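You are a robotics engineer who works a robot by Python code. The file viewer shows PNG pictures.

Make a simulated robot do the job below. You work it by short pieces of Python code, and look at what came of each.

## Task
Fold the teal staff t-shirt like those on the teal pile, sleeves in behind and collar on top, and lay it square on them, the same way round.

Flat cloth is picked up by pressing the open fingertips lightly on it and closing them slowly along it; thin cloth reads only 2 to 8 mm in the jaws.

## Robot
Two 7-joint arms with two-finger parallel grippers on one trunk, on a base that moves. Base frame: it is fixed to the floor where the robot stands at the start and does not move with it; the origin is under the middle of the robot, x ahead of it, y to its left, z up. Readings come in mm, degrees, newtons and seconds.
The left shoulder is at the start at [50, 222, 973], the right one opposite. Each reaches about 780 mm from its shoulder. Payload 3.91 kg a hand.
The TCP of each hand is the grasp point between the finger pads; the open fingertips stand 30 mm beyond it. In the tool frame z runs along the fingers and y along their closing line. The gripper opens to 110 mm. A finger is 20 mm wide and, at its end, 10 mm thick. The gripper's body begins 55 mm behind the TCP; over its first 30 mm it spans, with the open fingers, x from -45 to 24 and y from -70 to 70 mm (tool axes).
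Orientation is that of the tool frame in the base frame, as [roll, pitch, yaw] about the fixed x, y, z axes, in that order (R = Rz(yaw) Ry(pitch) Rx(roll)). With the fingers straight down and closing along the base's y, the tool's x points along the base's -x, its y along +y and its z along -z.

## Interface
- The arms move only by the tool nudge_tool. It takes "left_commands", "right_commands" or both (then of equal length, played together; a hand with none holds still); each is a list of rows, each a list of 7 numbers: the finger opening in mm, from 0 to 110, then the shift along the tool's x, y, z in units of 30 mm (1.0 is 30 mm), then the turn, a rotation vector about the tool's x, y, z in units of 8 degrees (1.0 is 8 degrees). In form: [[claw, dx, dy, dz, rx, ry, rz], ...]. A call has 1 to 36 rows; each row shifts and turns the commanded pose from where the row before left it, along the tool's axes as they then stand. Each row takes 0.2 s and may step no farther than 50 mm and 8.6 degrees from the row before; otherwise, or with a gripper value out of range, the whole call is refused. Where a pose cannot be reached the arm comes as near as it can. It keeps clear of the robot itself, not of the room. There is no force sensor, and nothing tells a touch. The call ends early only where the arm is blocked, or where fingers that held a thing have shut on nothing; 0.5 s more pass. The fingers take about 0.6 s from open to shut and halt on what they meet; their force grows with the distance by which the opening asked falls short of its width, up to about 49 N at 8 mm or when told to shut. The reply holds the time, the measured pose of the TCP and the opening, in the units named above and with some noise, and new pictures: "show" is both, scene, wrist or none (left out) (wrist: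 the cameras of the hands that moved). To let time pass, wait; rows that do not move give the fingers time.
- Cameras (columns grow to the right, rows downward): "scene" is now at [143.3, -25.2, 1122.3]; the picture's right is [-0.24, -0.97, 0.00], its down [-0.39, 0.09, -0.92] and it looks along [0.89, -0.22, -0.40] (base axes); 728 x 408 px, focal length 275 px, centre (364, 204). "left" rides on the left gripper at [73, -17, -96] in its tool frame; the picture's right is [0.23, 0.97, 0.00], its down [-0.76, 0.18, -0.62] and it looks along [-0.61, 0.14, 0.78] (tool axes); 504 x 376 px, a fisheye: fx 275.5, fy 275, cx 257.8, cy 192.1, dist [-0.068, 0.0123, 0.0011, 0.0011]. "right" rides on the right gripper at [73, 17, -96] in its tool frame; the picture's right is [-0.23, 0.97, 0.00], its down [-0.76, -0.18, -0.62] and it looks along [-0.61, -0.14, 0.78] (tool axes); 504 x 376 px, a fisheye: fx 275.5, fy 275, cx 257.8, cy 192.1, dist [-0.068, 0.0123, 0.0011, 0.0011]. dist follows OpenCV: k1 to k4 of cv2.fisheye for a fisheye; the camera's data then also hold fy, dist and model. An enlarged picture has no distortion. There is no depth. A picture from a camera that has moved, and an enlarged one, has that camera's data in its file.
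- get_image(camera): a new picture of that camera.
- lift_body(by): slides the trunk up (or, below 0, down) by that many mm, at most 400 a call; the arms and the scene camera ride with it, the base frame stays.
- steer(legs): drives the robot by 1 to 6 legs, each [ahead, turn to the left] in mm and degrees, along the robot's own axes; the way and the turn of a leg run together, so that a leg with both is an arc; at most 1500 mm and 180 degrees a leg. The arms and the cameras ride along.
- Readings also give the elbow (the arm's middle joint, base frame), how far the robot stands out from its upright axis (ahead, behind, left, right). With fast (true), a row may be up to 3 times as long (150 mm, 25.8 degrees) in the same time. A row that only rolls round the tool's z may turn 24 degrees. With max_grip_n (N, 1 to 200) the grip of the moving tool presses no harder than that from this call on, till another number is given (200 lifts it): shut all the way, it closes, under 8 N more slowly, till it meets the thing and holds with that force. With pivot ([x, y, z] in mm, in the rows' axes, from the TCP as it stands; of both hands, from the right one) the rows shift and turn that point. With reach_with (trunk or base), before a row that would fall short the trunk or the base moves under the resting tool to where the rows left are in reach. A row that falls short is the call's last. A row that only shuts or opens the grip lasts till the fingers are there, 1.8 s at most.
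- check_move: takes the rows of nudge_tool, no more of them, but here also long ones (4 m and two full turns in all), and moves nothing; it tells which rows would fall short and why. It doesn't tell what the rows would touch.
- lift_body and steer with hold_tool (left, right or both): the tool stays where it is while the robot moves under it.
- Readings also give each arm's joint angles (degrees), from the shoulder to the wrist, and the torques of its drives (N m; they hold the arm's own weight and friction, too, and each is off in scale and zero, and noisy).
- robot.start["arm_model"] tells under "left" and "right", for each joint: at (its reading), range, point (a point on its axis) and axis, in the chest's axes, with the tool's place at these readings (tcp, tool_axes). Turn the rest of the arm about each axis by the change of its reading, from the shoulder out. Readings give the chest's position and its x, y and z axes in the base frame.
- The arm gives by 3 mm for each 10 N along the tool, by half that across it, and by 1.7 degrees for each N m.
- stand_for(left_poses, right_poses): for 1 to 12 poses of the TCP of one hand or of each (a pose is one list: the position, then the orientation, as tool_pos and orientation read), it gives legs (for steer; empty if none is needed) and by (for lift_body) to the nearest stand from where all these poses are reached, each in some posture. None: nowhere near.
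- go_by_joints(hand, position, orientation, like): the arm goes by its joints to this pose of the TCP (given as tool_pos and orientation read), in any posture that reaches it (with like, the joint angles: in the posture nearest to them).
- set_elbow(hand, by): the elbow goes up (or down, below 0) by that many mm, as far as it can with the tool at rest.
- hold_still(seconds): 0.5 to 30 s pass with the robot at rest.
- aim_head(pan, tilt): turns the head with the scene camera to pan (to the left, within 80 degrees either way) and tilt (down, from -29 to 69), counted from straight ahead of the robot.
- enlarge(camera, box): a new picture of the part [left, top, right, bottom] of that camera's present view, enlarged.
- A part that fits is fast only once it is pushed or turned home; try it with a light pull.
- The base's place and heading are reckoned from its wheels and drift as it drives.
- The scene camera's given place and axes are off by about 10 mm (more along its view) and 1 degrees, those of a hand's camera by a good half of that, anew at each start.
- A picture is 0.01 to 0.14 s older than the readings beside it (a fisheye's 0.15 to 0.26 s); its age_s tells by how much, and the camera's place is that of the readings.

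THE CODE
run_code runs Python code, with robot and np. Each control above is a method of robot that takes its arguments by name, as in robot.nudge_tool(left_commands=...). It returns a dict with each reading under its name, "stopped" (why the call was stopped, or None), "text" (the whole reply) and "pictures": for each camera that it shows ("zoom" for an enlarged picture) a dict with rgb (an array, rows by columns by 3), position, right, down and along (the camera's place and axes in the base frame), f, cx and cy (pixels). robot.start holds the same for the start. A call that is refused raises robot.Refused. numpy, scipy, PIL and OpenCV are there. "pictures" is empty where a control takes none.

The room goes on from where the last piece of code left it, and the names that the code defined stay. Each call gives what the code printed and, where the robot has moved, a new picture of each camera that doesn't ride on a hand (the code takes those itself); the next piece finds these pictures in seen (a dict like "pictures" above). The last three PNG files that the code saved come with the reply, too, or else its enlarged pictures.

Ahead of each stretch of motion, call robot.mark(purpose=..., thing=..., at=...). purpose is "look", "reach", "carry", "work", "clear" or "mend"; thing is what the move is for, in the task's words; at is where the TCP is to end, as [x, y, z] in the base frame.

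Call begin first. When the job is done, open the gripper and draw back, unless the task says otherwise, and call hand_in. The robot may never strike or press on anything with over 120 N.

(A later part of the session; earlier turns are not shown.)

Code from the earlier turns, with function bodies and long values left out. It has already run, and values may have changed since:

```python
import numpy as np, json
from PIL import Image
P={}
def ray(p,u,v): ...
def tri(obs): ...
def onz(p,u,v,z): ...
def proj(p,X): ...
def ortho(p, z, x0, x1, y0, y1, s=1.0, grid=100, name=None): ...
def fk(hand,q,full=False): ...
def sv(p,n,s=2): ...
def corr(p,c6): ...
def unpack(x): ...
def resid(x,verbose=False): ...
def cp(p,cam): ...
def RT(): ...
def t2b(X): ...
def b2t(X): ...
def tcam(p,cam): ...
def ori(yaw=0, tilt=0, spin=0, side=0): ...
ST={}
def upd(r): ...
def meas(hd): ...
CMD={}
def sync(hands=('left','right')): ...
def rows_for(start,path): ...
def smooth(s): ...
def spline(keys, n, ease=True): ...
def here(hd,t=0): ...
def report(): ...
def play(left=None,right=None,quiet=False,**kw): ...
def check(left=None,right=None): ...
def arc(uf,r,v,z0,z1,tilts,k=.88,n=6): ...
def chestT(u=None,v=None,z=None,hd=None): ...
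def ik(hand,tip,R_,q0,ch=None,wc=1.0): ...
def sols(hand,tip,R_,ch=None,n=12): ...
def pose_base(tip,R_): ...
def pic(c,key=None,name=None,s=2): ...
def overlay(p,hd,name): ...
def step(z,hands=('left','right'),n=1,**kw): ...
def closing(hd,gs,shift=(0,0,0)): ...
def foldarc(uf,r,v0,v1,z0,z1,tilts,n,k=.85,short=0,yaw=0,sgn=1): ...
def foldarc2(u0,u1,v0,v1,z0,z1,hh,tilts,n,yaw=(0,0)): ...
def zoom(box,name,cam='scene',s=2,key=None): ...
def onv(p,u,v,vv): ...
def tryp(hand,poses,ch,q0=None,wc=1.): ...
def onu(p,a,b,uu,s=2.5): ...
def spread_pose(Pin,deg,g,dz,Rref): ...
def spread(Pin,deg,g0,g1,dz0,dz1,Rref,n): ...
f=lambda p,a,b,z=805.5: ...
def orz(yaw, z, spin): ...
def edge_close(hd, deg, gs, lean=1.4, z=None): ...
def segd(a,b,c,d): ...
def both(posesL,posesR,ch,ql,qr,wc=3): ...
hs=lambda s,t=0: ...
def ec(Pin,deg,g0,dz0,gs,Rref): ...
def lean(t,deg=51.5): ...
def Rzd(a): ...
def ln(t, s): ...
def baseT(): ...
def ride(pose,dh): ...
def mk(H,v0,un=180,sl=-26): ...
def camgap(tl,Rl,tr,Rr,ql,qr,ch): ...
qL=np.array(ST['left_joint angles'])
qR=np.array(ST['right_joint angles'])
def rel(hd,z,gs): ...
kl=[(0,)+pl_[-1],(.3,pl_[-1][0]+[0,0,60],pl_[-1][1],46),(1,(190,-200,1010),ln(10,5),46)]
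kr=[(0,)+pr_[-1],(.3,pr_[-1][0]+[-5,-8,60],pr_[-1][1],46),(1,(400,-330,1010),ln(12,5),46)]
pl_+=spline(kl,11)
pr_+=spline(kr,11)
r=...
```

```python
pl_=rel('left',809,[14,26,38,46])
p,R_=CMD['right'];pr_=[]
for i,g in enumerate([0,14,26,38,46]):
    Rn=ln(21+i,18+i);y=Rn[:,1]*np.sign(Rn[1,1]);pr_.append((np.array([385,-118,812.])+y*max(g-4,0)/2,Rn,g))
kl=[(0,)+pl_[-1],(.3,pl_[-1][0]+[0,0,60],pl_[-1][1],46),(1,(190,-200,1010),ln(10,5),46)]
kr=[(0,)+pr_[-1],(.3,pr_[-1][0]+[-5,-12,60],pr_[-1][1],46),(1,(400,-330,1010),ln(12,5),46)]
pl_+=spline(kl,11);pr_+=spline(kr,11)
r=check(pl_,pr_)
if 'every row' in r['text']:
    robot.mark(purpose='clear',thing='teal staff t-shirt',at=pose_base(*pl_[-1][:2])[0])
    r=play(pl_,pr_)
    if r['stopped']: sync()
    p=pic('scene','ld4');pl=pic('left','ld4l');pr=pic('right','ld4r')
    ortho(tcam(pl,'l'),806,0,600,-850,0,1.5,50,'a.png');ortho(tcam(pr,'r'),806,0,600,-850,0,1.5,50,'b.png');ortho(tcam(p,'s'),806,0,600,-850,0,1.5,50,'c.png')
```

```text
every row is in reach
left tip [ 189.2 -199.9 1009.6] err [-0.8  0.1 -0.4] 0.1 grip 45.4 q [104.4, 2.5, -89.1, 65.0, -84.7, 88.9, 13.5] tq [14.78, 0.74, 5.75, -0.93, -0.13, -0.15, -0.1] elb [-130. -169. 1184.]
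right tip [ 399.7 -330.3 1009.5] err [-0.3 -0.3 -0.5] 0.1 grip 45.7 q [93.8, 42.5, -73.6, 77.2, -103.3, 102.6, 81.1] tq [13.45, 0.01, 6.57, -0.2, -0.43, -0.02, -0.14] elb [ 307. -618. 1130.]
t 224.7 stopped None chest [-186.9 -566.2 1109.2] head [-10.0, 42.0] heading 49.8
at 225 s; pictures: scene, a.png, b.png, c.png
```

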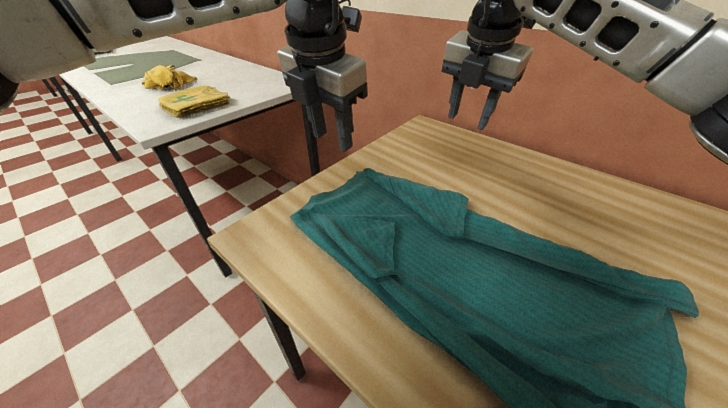

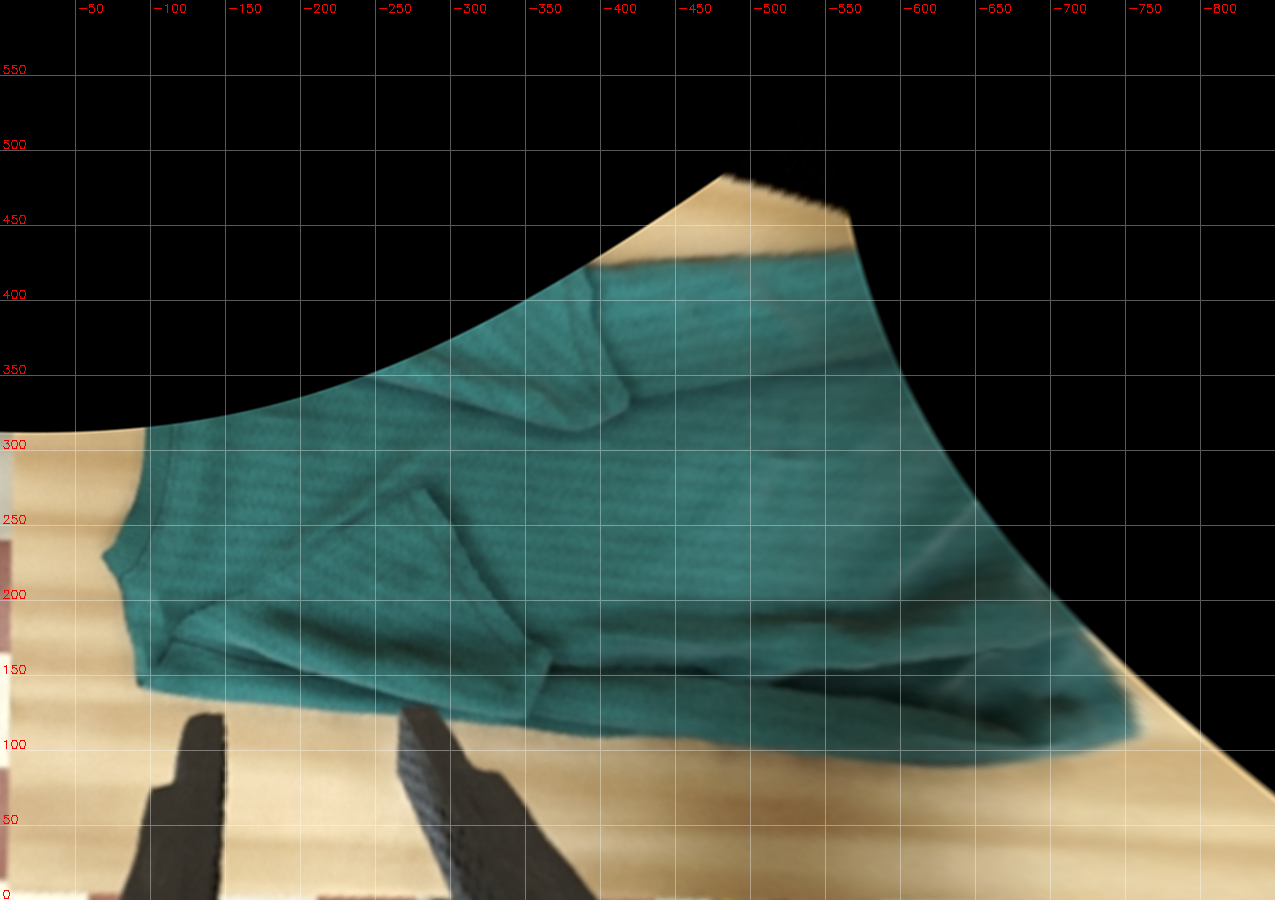

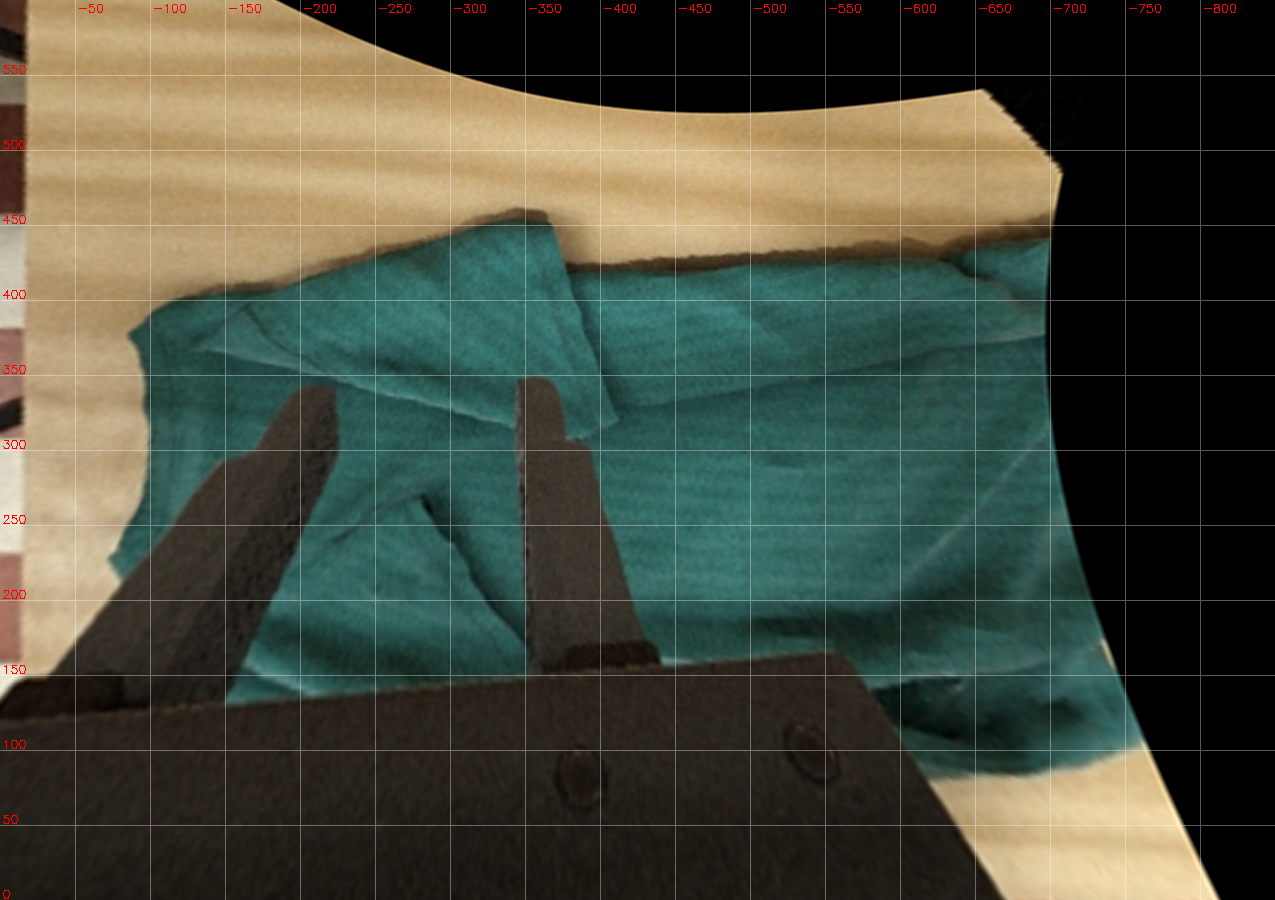

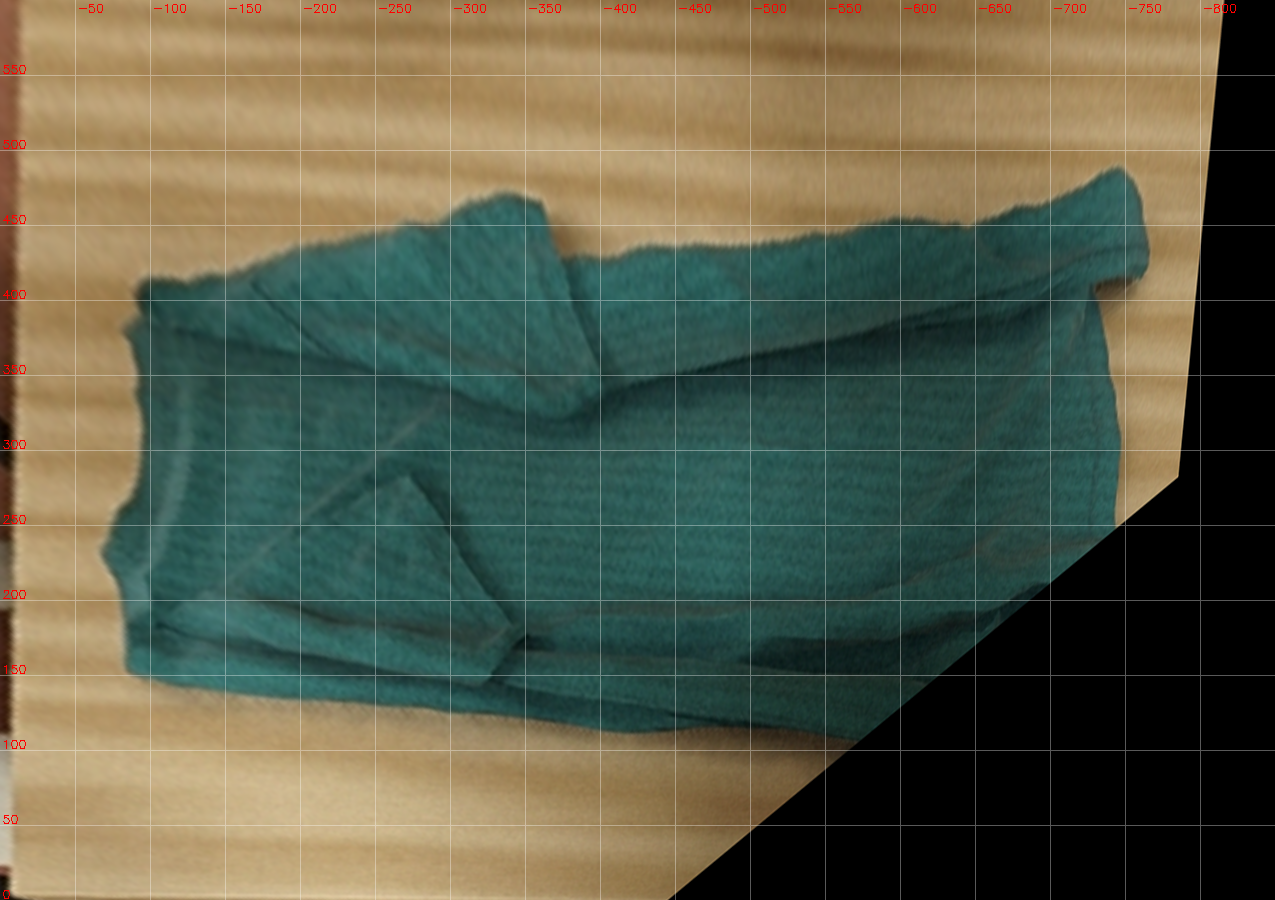

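```python
def gam(n,g=0.6):
    im=np.array(Image.open(n)).astype(float);im=255*(im/255)**g;Image.fromarray(im.astype(np.uint8)).save(n)
zoom([280,150,500,310],'a.png',s=2,key='m1');gam('a.png')
robot.mark(purpose='look',thing='teal staff t-shirt',at=pose_base(*CMD['right'])[0])
r=upd(robot.aim_head(pan=-45,tilt=50))
p=pic('scene','ld5','b.png',2);gam('b.png',.75)
ortho(tcam(p,'s'),806,0,600,-850,0,1.5,50,'c.png');gam('c.png',.7)
```

```text
at 226 s; pictures: scene, a.png, b.png, c.png
```

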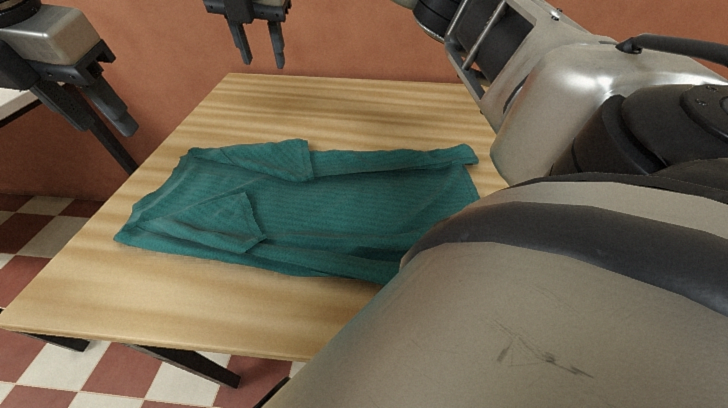

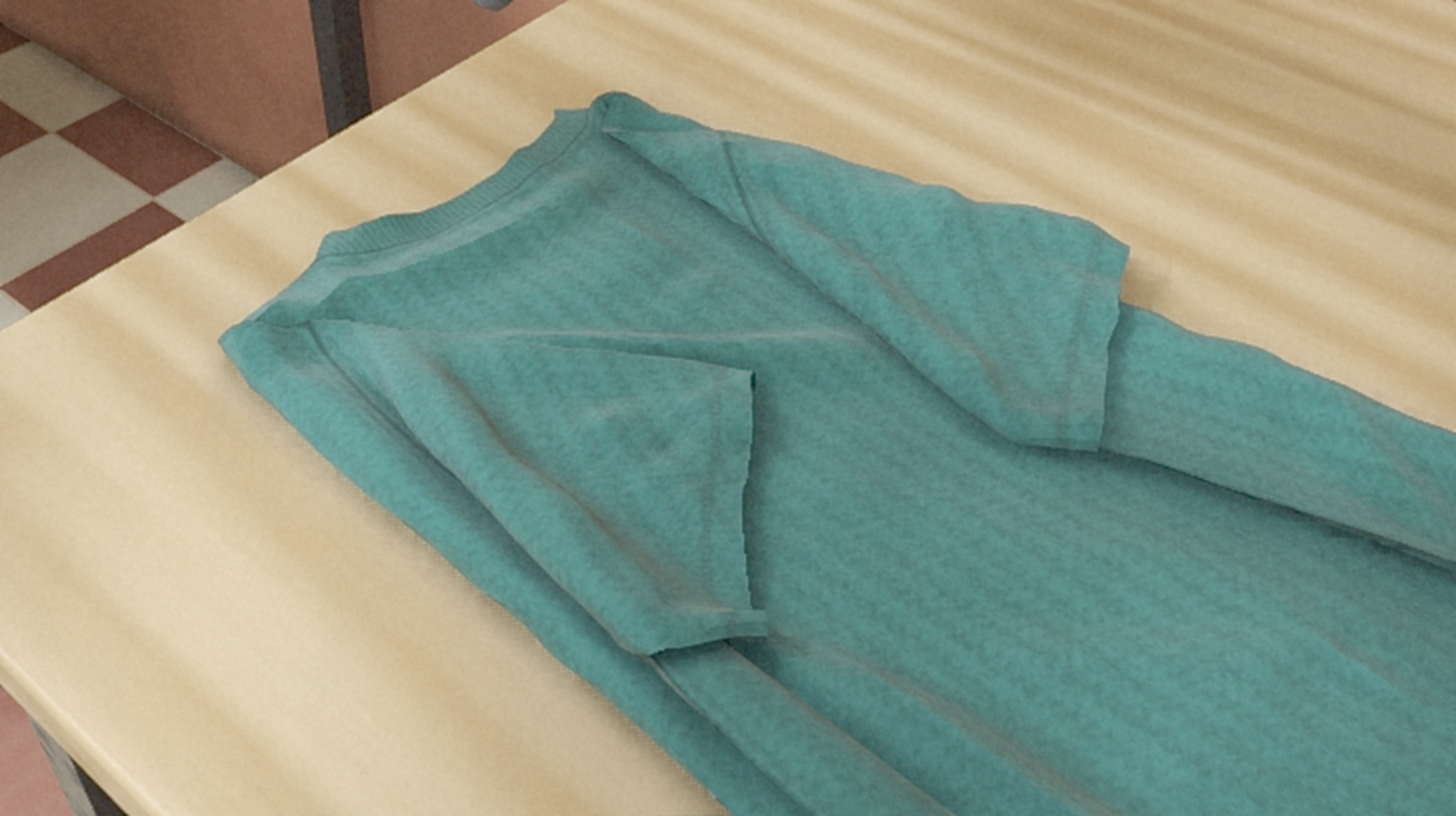

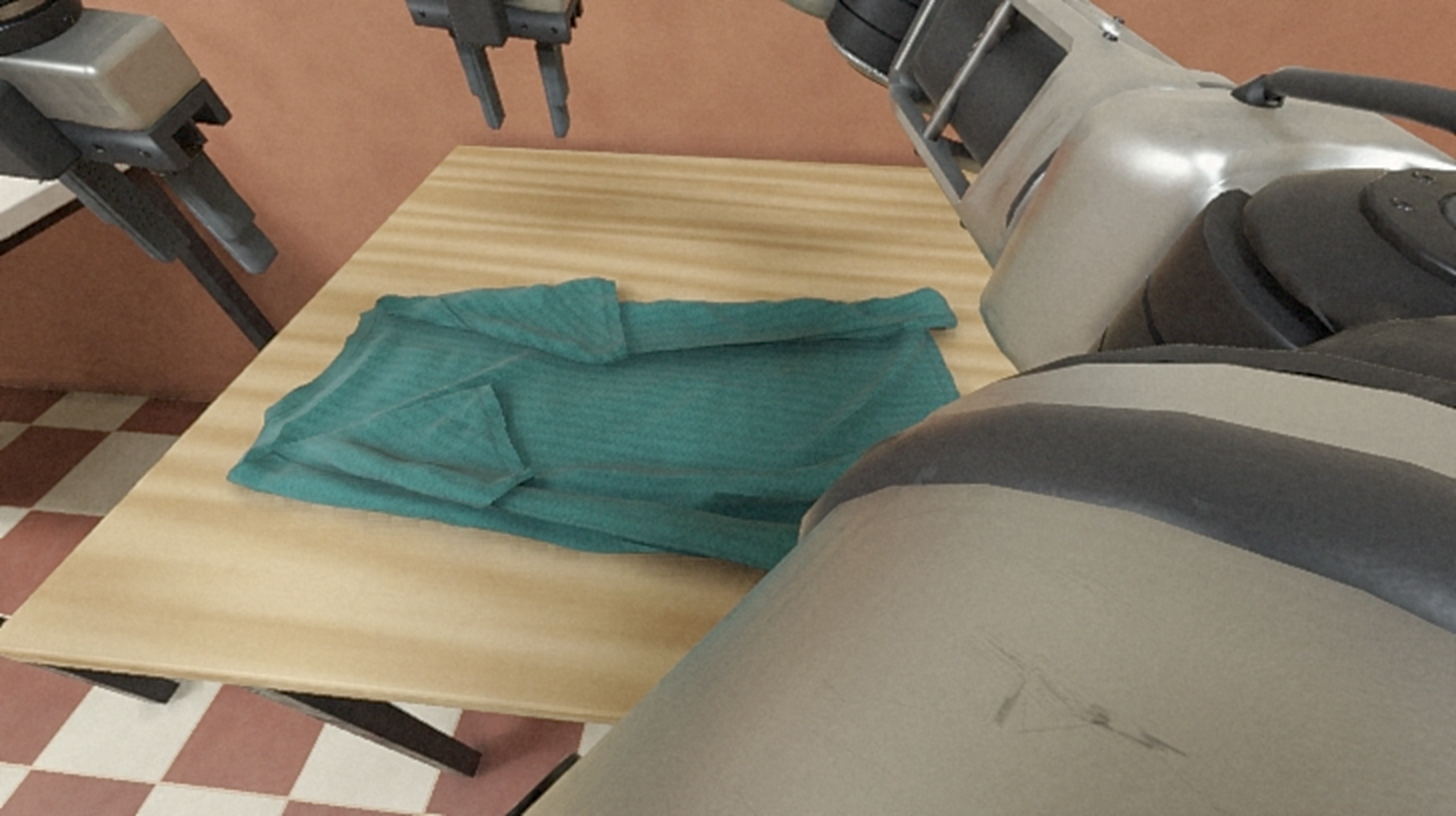

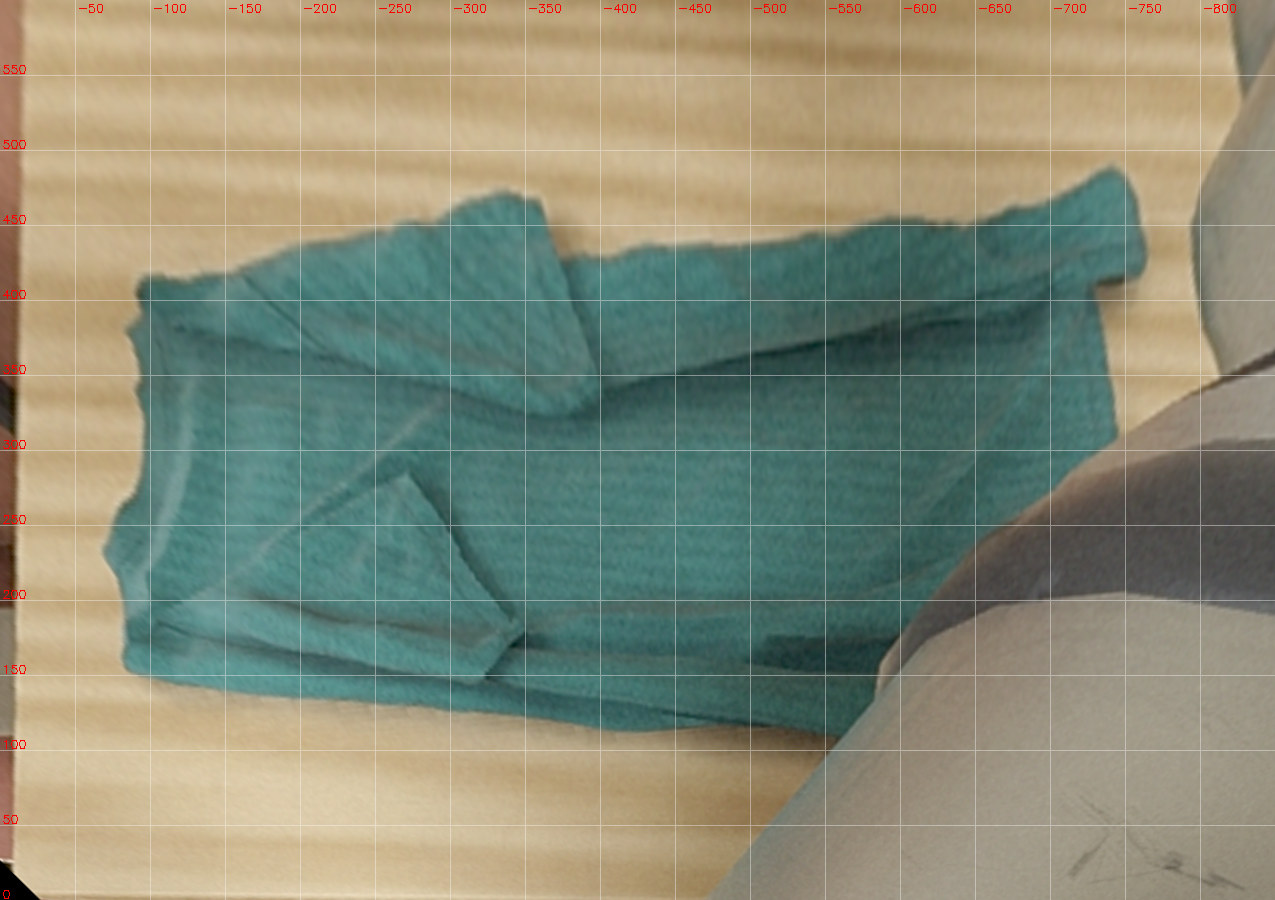

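```python
for k,p in P.items():
    try: print(k,p['rgb'].shape,p.get('model'),b2t(p['position']).round(),end=' | ')
    except Exception as e: print(k,'?',end=' | ')
```

```text
scene0 (408, 728, 3) None [-345. -343. 1122.] | left0 (376, 504, 3) fisheye [-216. -309. 1211.] | right0 (376, 504, 3) fisheye [-219. -597. 1219.] | scene1 (408, 728, 3) None [-344. -344. 1151.] | pilez (408, 728, 3) None [-344. -344. 1151.] | scene2 (408, 728, 3) None [-243. -676. 1151.] | scene3 (408, 728, 3) None [-253. -657. 1310.] | left3 (376, 504, 3) fisheye [-121. -623. 1431.] | right3 (376, 504, 3) fisheye [ -83. -908. 1439.] | scene4 (408, 728, 3) None [-253. -657. 1310.] | pz (408, 728, 3) None [-253. -657. 1310.] | right5 (376, 504, 3) fisheye [ 236. -925. 1077.] | scene5 (408, 728, 3) None [-253. -656. 1310.] | left6 (376, 504, 3) fisheye [ 118. -389.  976.] | right6 (376, 504, 3) fisheye [ 236. -923.  976.] | scene6 (408, 728, 3) None [-253. -657. 1310.] | left7 (376, 504, 3) fisheye [ 123. -393.  929.] | right7 (376, 504, 3) fisheye [ 236. -922.  929.] | left8 (376, 504, 3) fisheye [ 123. -393.  928.] | right8 (376, 504, 3) fisheye [ 236. -911.  929.] | left9 (376, 504, 3) fisheye [ -58. -393.  920.] | right9 (376, 504, 3) fisheye [  16. -914.  952.] | scene9 (408, 728, 3) None [-253. -657. 1311.] | left10 (376, 504, 3) fisheye [ 267. -393.  970.] | right10 (376, 504, 3) fisheye [ 235. -916.  904.] | scene10 (408, 728, 3) None [-253. -657. 1310.] | scene11 (408, 728, 3) None [ -28. -654. 1309.] | left11 (376, 504, 3) fisheye [ 267. -393.  970.] | right11 (376, 504, 3) fisheye [ 234. -917.  903.] | scene12 (408, 728, 3) None [ -52. -647. 1279.] | left12 (376, 504, 3) fisheye [ 160. -393.  993.] | right12 (376, 504, 3) fisheye [ 153. -917.  885.] | scene13 (408, 728, 3) None [ -52.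 -647. 1279.] | left13 (376, 504, 3) fisheye [ 281. -393.  864.] | right13 (376, 504, 3) fisheye [ 183. -916.  851.] | scene14 (408, 728, 3) None [ -52. -647. 1280.] | left14 (376, 504, 3) fisheye [  18. -393.  897.] | scene15 (408, 728, 3) None [ -52. -647. 1280.] | left15 (376, 504, 3) fisheye [ 287. -384.  856.] | scene16 (408, 728, 3) None [ -51. -647. 1280.] | scene17 (408, 728, 3) None [ -52. -647. 1280.] | scene18 (408, 728, 3) None [ -51. -647. 1279.] | left18 (376, 504, 3) fisheye [ 365. -409.  884.] | right18 (376, 504, 3) fisheye [ 263. -926.  877.] | lz18 (504, 504, 3) None [ 365. -409.  884.] | rz18 (504, 504, 3) None [ 263. -926.  877.] | scene19 (408, 728, 3) None [ -52. -647. 1279.] | left19 (376, 504, 3) fisheye [ 196. -444.  976.] | z19 (408, 728, 3) None [ -52. -647. 1279.] | lz19 (504, 504, 3) None [ 196. -444.  976.] | right19 (376, 504, 3) fisheye [ 323. -922. 1001.] | scene20 (408, 728, 3) None [ -52. -647. 1280.] | scene21 (408, 728, 3) None [ -52. -647. 1280.] | left21 (376, 504, 3) fisheye [ 188. -518.  938.] | scene22 (408, 728, 3) None [ -52. -647. 1279.] | left22 (376, 504, 3) fisheye [ 293. -482.  976.] | scene23 (408, 728, 3) None [ -52. -647. 1280.] | left23 (376, 504, 3) fisheye [ 112. -473.  929.] | right23 (376, 504, 3) fisheye [ 104. -807.  930.] | scene24 (408, 728, 3) None [ -52. -647. 1285.] | left24 (376, 504, 3) fisheye [ 407. -549.  974.] | right24 (376, 504, 3) fisheye [ 336. -858.  975.] | left25 (376, 504, 3) fisheye [ 413. -548.  929.] | right25 (376, 504, 3) fisheye [ 340. -859.  929.] | left26 (376, 504, 3) fisheye [ 405. -544.  928.] | right26 (376, 504, 3) fisheye [ 330. -858.  928.] | left27 (376, 504, 3) fisheye [ 251. -583. 1058.] | right27 (376, 504, 3) fisheye [ 224. -858.  990.] | scene27 (408, 728, 3) None [ -52. -647.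 1284.] | scene28 (408, 728, 3) None [-222. -649. 1284.] | left28 (376, 504, 3) fisheye [  78. -569.  949.] | right28 (376, 504, 3) fisheye [ 120. -867.  931.] | scene29 (408, 728, 3) None [-222. -649. 1284.] | left29 (376, 504, 3) fisheye [  53. -583.  930.] | right29 (376, 504, 3) fisheye [ 100. -863.  927.] | scene30 (408, 728, 3) None [-222. -650. 1283.] | left30 (376, 504, 3) fisheye [   7. -476. 1041.] | right30 (376, 504, 3) fisheye [ 136. -887. 1022.] | z30 (408, 728, 3) None [-222. -650. 1283.] | lz30 (504, 504, 3) None [   7. -476. 1041.] | scene31 (408, 728, 3) None [-222. -649. 1284.] | left31 (376, 504, 3) fisheye [  85. -373. 1026.] | scene32 (408, 728, 3) None [-222. -649. 1285.] | left32 (376, 504, 3) fisheye [ 233. -342.  941.] | scene33 (408, 728, 3) None [-222. -649. 1285.] | left33 (376, 504, 3) fisheye [ 142. -458. 1010.] | scene34 (408, 728, 3) None [-222. -649. 1287.] | left34 (376, 504, 3) fisheye [  70. -491.  934.] | scene35 (408, 728, 3) None [-222. -650. 1280.] | left35 (376, 504, 3) fisheye [ 243. -429.  925.] | scene36 (408, 728, 3) None [-222. -649. 1281.] | left36 (376, 504, 3) fisheye [ 136. -451. 1020.] | scene37 (408, 728, 3) None [-188. -562. 1281.] | left37 (376, 504, 3) fisheye [  82. -276.  976.] | right37 (376, 504, 3) fisheye [ 287. -300.  977.] | left38 (376, 504, 3) fisheye [  84. -270.  928.] | right38 (376, 504, 3) fisheye [ 286. -295.  930.] | left39 (376, 504, 3) fisheye [  84. -292.  929.] | right39 (376, 504, 3) fisheye [ 284. -316.  932.] | left40 (376, 504, 3) fisheye [  83. -301. 1046.] | right40 (376, 504, 3) fisheye [ 286. -329. 1052.] | left41 (376, 504, 3) fisheye [  82. -306. 1208.] | right41 (376, 504, 3) fisheye [ 259. -337. 1228.] | scene41 (408, 728, 3) None [-188. -562. 1280.] | scene42 (408, 728, 3) None [-164.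 -598. 1280.] | left43 (376, 504, 3) fisheye [ 199. -327. 1365.] | right43 (376, 504, 3) fisheye [ 392. -357. 1351.] | scene43 (408, 728, 3) None [-162. -555. 1310.] | left44 (376, 504, 3) fisheye [ 108. -376. 1587.] | right44 (376, 504, 3) fisheye [ 319. -414. 1577.] | scene44 (408, 728, 3) None [-162. -555. 1355.] | hang_s (408, 728, 3) None [-162. -555. 1355.] | hang_l (376, 504, 3) fisheye [ 107. -376. 1587.] | hang_r (376, 504, 3) fisheye [ 319. -414. 1578.] | hz1 (408, 728, 3) None [-162. -555. 1355.] | hz2 (408, 728, 3) None [-162. -555. 1355.] | ld1 (408, 728, 3) None [-123. -641. 1355.] | ld1z (408, 728, 3) None [-123. -641. 1355.] | ld2 (408, 728, 3) None [-123. -641. 1355.] | ld2z (408, 728, 3) None [-123. -641. 1355.] | ld3 (408, 728, 3) None [ -88. -476. 1226.] | ld3l (376, 504, 3) fisheye [ 229. -125.  952.] | ld3r (376, 504, 3) fisheye [ 413. -175.  946.] | ld4 (408, 728, 3) None [ -88. -476. 1226.] | ld4l (376, 504, 3) fisheye [ 240. -195. 1147.] | ld4r (376, 504, 3) fisheye [ 445. -359. 1146.] | m1 (408, 728, 3) None [ -88. -476. 1226.] | ld5 (408, 728, 3) None [ -75. -529. 1213.] |
at 226 s; pictures: none, as the robot has not moved
```

```python
ortho(tcam(P['scene4'],'s'),803,-20,830,-1050,-150,1.2,50,'a.png');gam('a.png',.7)
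ortho(tcam(P['scene36'],'s'),806,-60,450,-1050,-150,1.4,50,'b.png');gam('b.png',.7)
sv(P['ld4l'],'c.png',2.5);gam('c.png',.75)
```

```text
at 226 s; pictures: a.png, b.png, c.png
```

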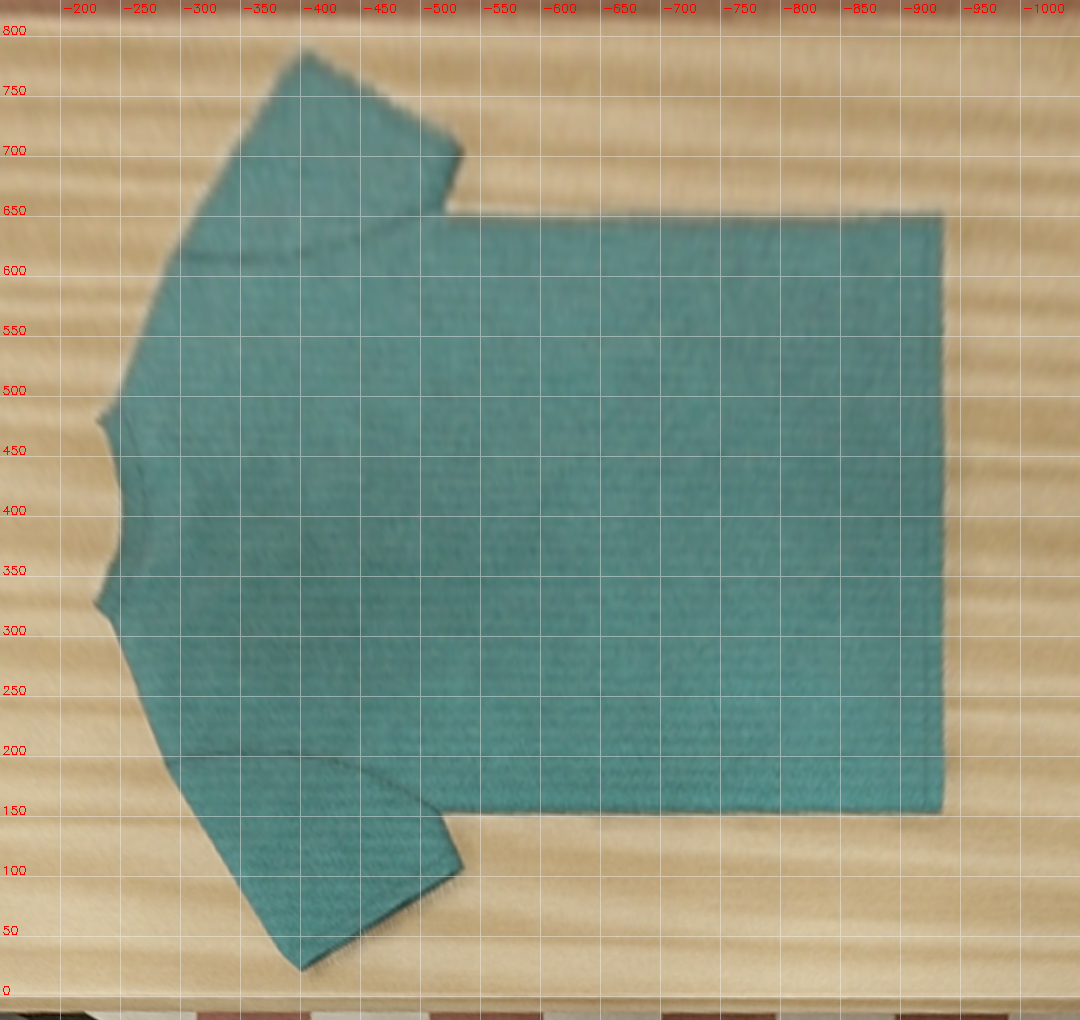

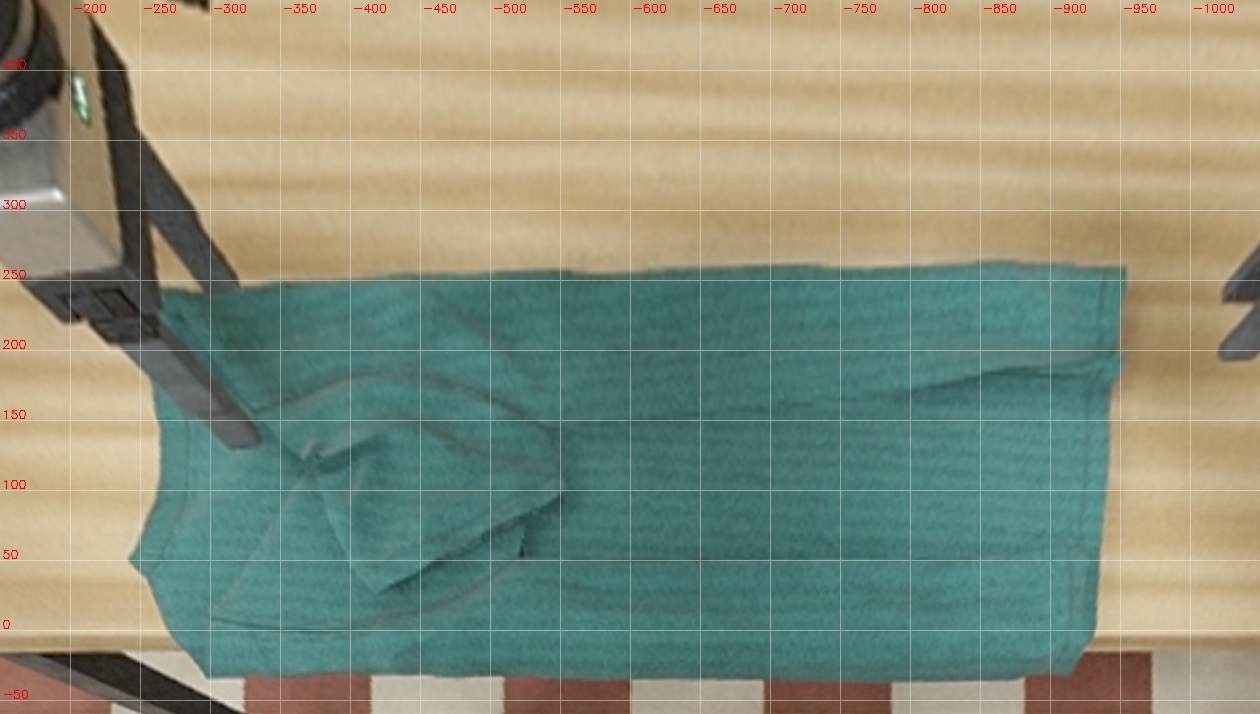

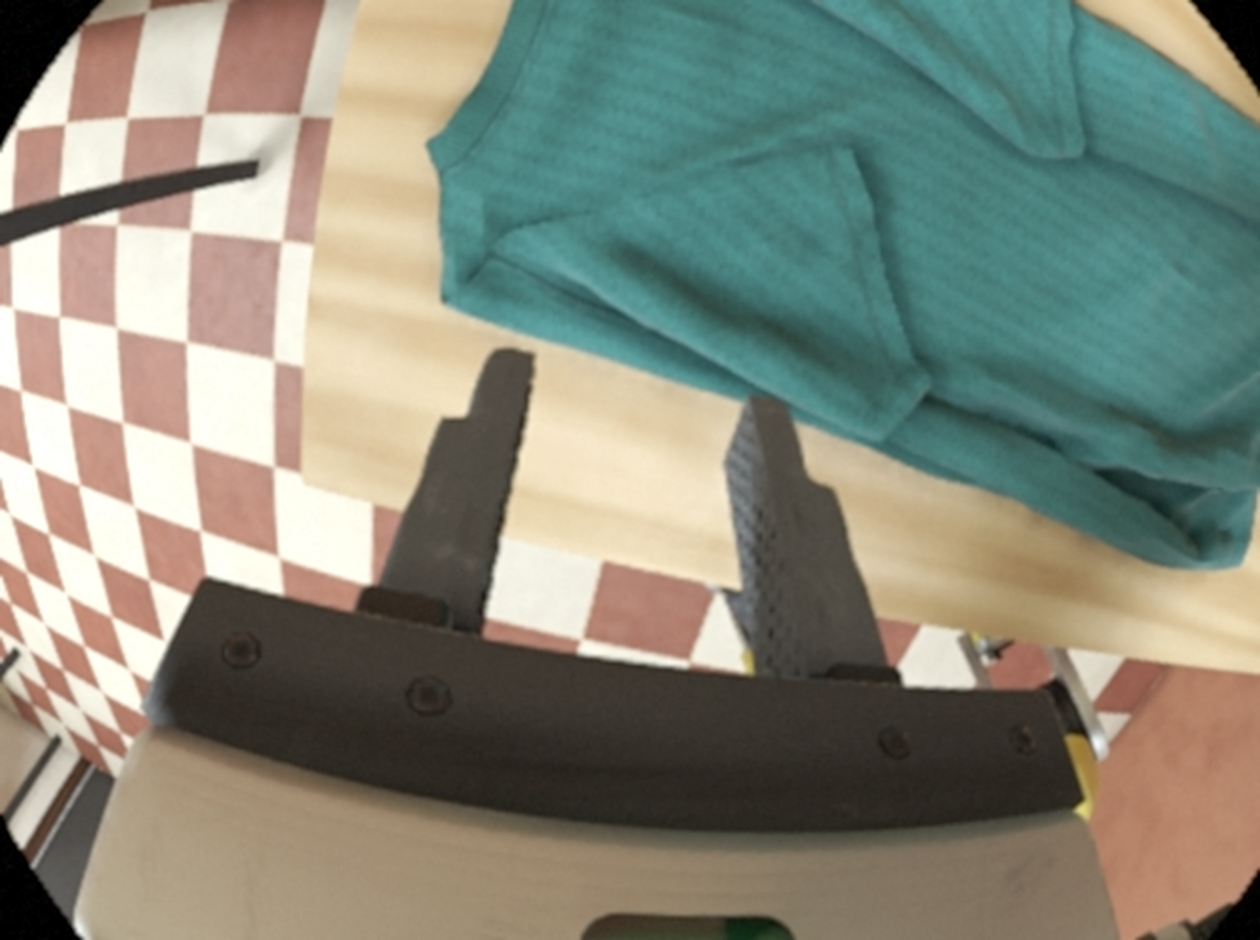

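```python
robot.mark(purpose='mend',thing='teal staff t-shirt',at=pose_base(*ride(CMD['right'],-baseT()[1]))[0])
r=upd(robot.steer(legs=[[0,-float(baseT()[1])]],hold_tool='left'));sync();report();print(baseT())
r=upd(robot.aim_head(pan=0,tilt=55))
p=pic('scene','n1','a.png',2);gam('a.png',.75)
pr=pic('right','n1r');pl=pic('left','n1l')
ortho(tcam(p,'s'),806,0,600,-850,0,1.5,50,'b.png');gam('b.png',.7)
ortho(tcam(pr,'r'),806,0,600,-900,-400,1.8,50,'c.png');gam('c.png',.7)
```

```text
left tip [ 181.8 -192.2 1009.7] err [0. 0. 0.] 0.0 grip 45.4 q [112.9, 80.2, -90.7, 118.4, -86.2, 102.6, 37.8] tq [7.31, -2.87, 5.75, -0.31, -0.22, -0.07, -0.08] elb [ -79.  -53. 1135.]
right tip [ 378.4 -850.6 1008.8] err [0. 0. 0.] 0.0 grip 45.7 q [93.7, 42.3, -73.4, 76.9, -103.4, 102.8, 80.9] tq [13.69, -0.1, 6.97, -0.13, -0.37, -0.16, -0.1] elb [ 101. -970. 1129.]
t 233.7 stopped None chest [-187.  -566.3 1108.1] head [-45.0, 50.0] heading 0.7
(array([-191.77231671, -566.80751001]), np.float64(0.6838041012420932))
at 235 s; pictures: scene, a.png, b.png, c.png
```

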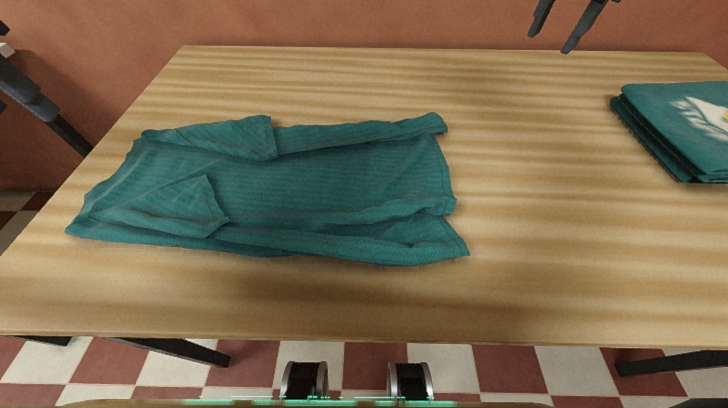

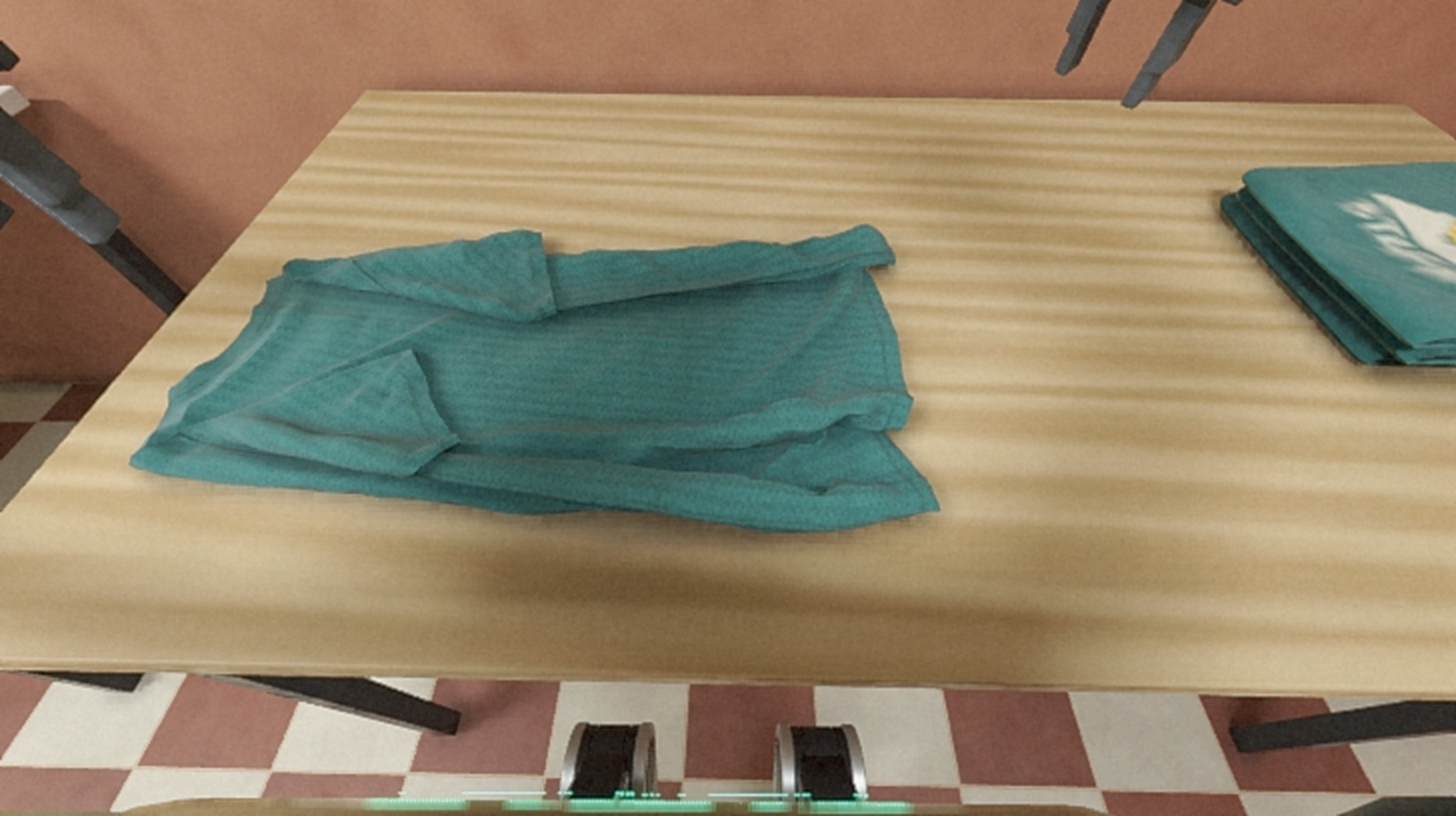

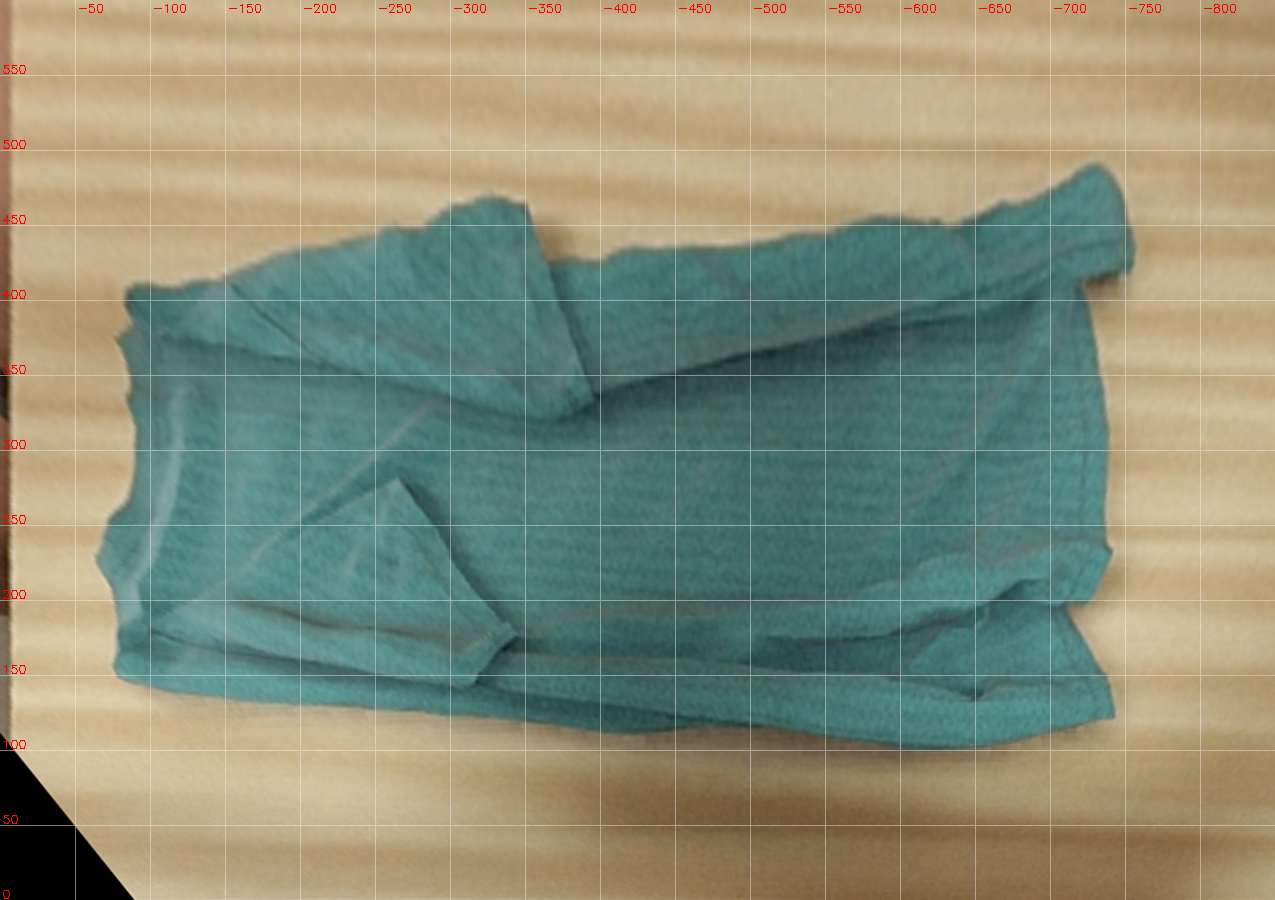

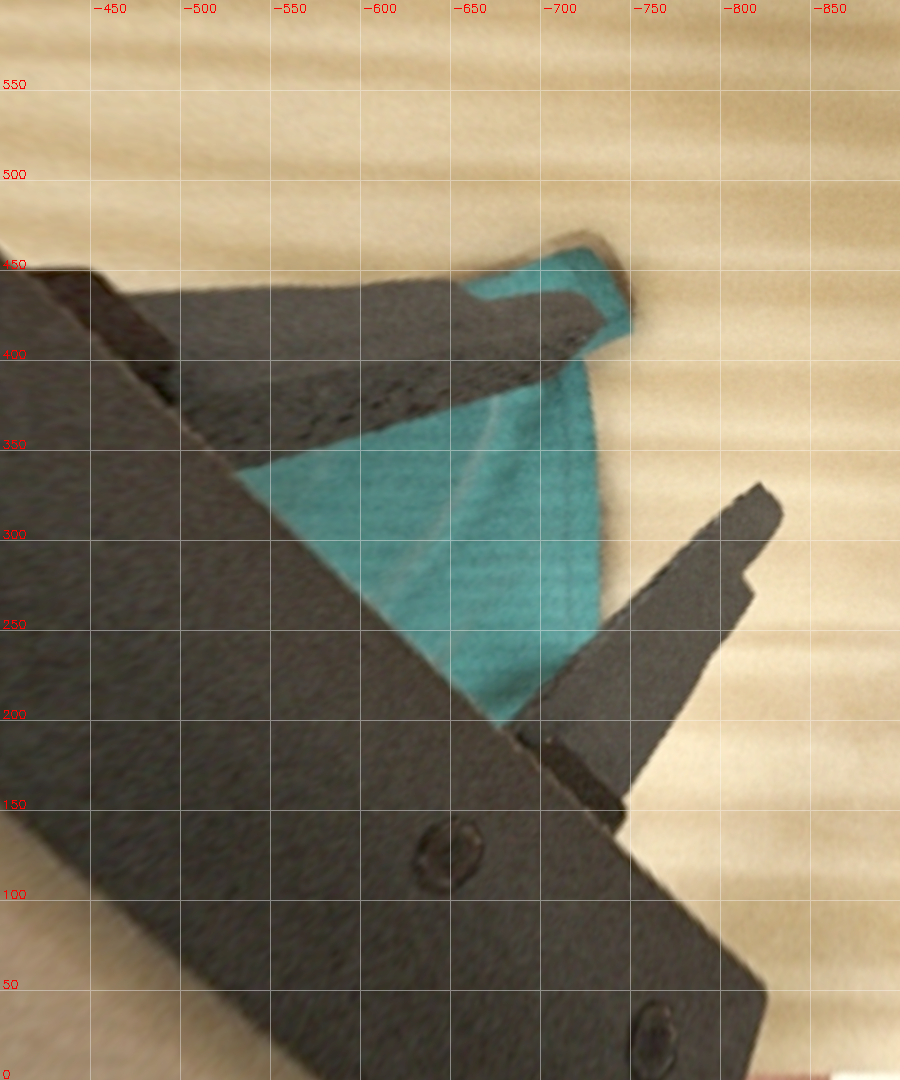

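```python
zoom([340,180,490,280],'a.png',s=2,key='nh');gam('a.png')
zoom([370,95,470,160],'b.png',s=2,key='fh');gam('b.png')
zoom([150,160,330,270],'c.png',s=2,key='ns');gam('c.png')
```

```text
at 235 s; pictures: a.png, b.png, c.png
```

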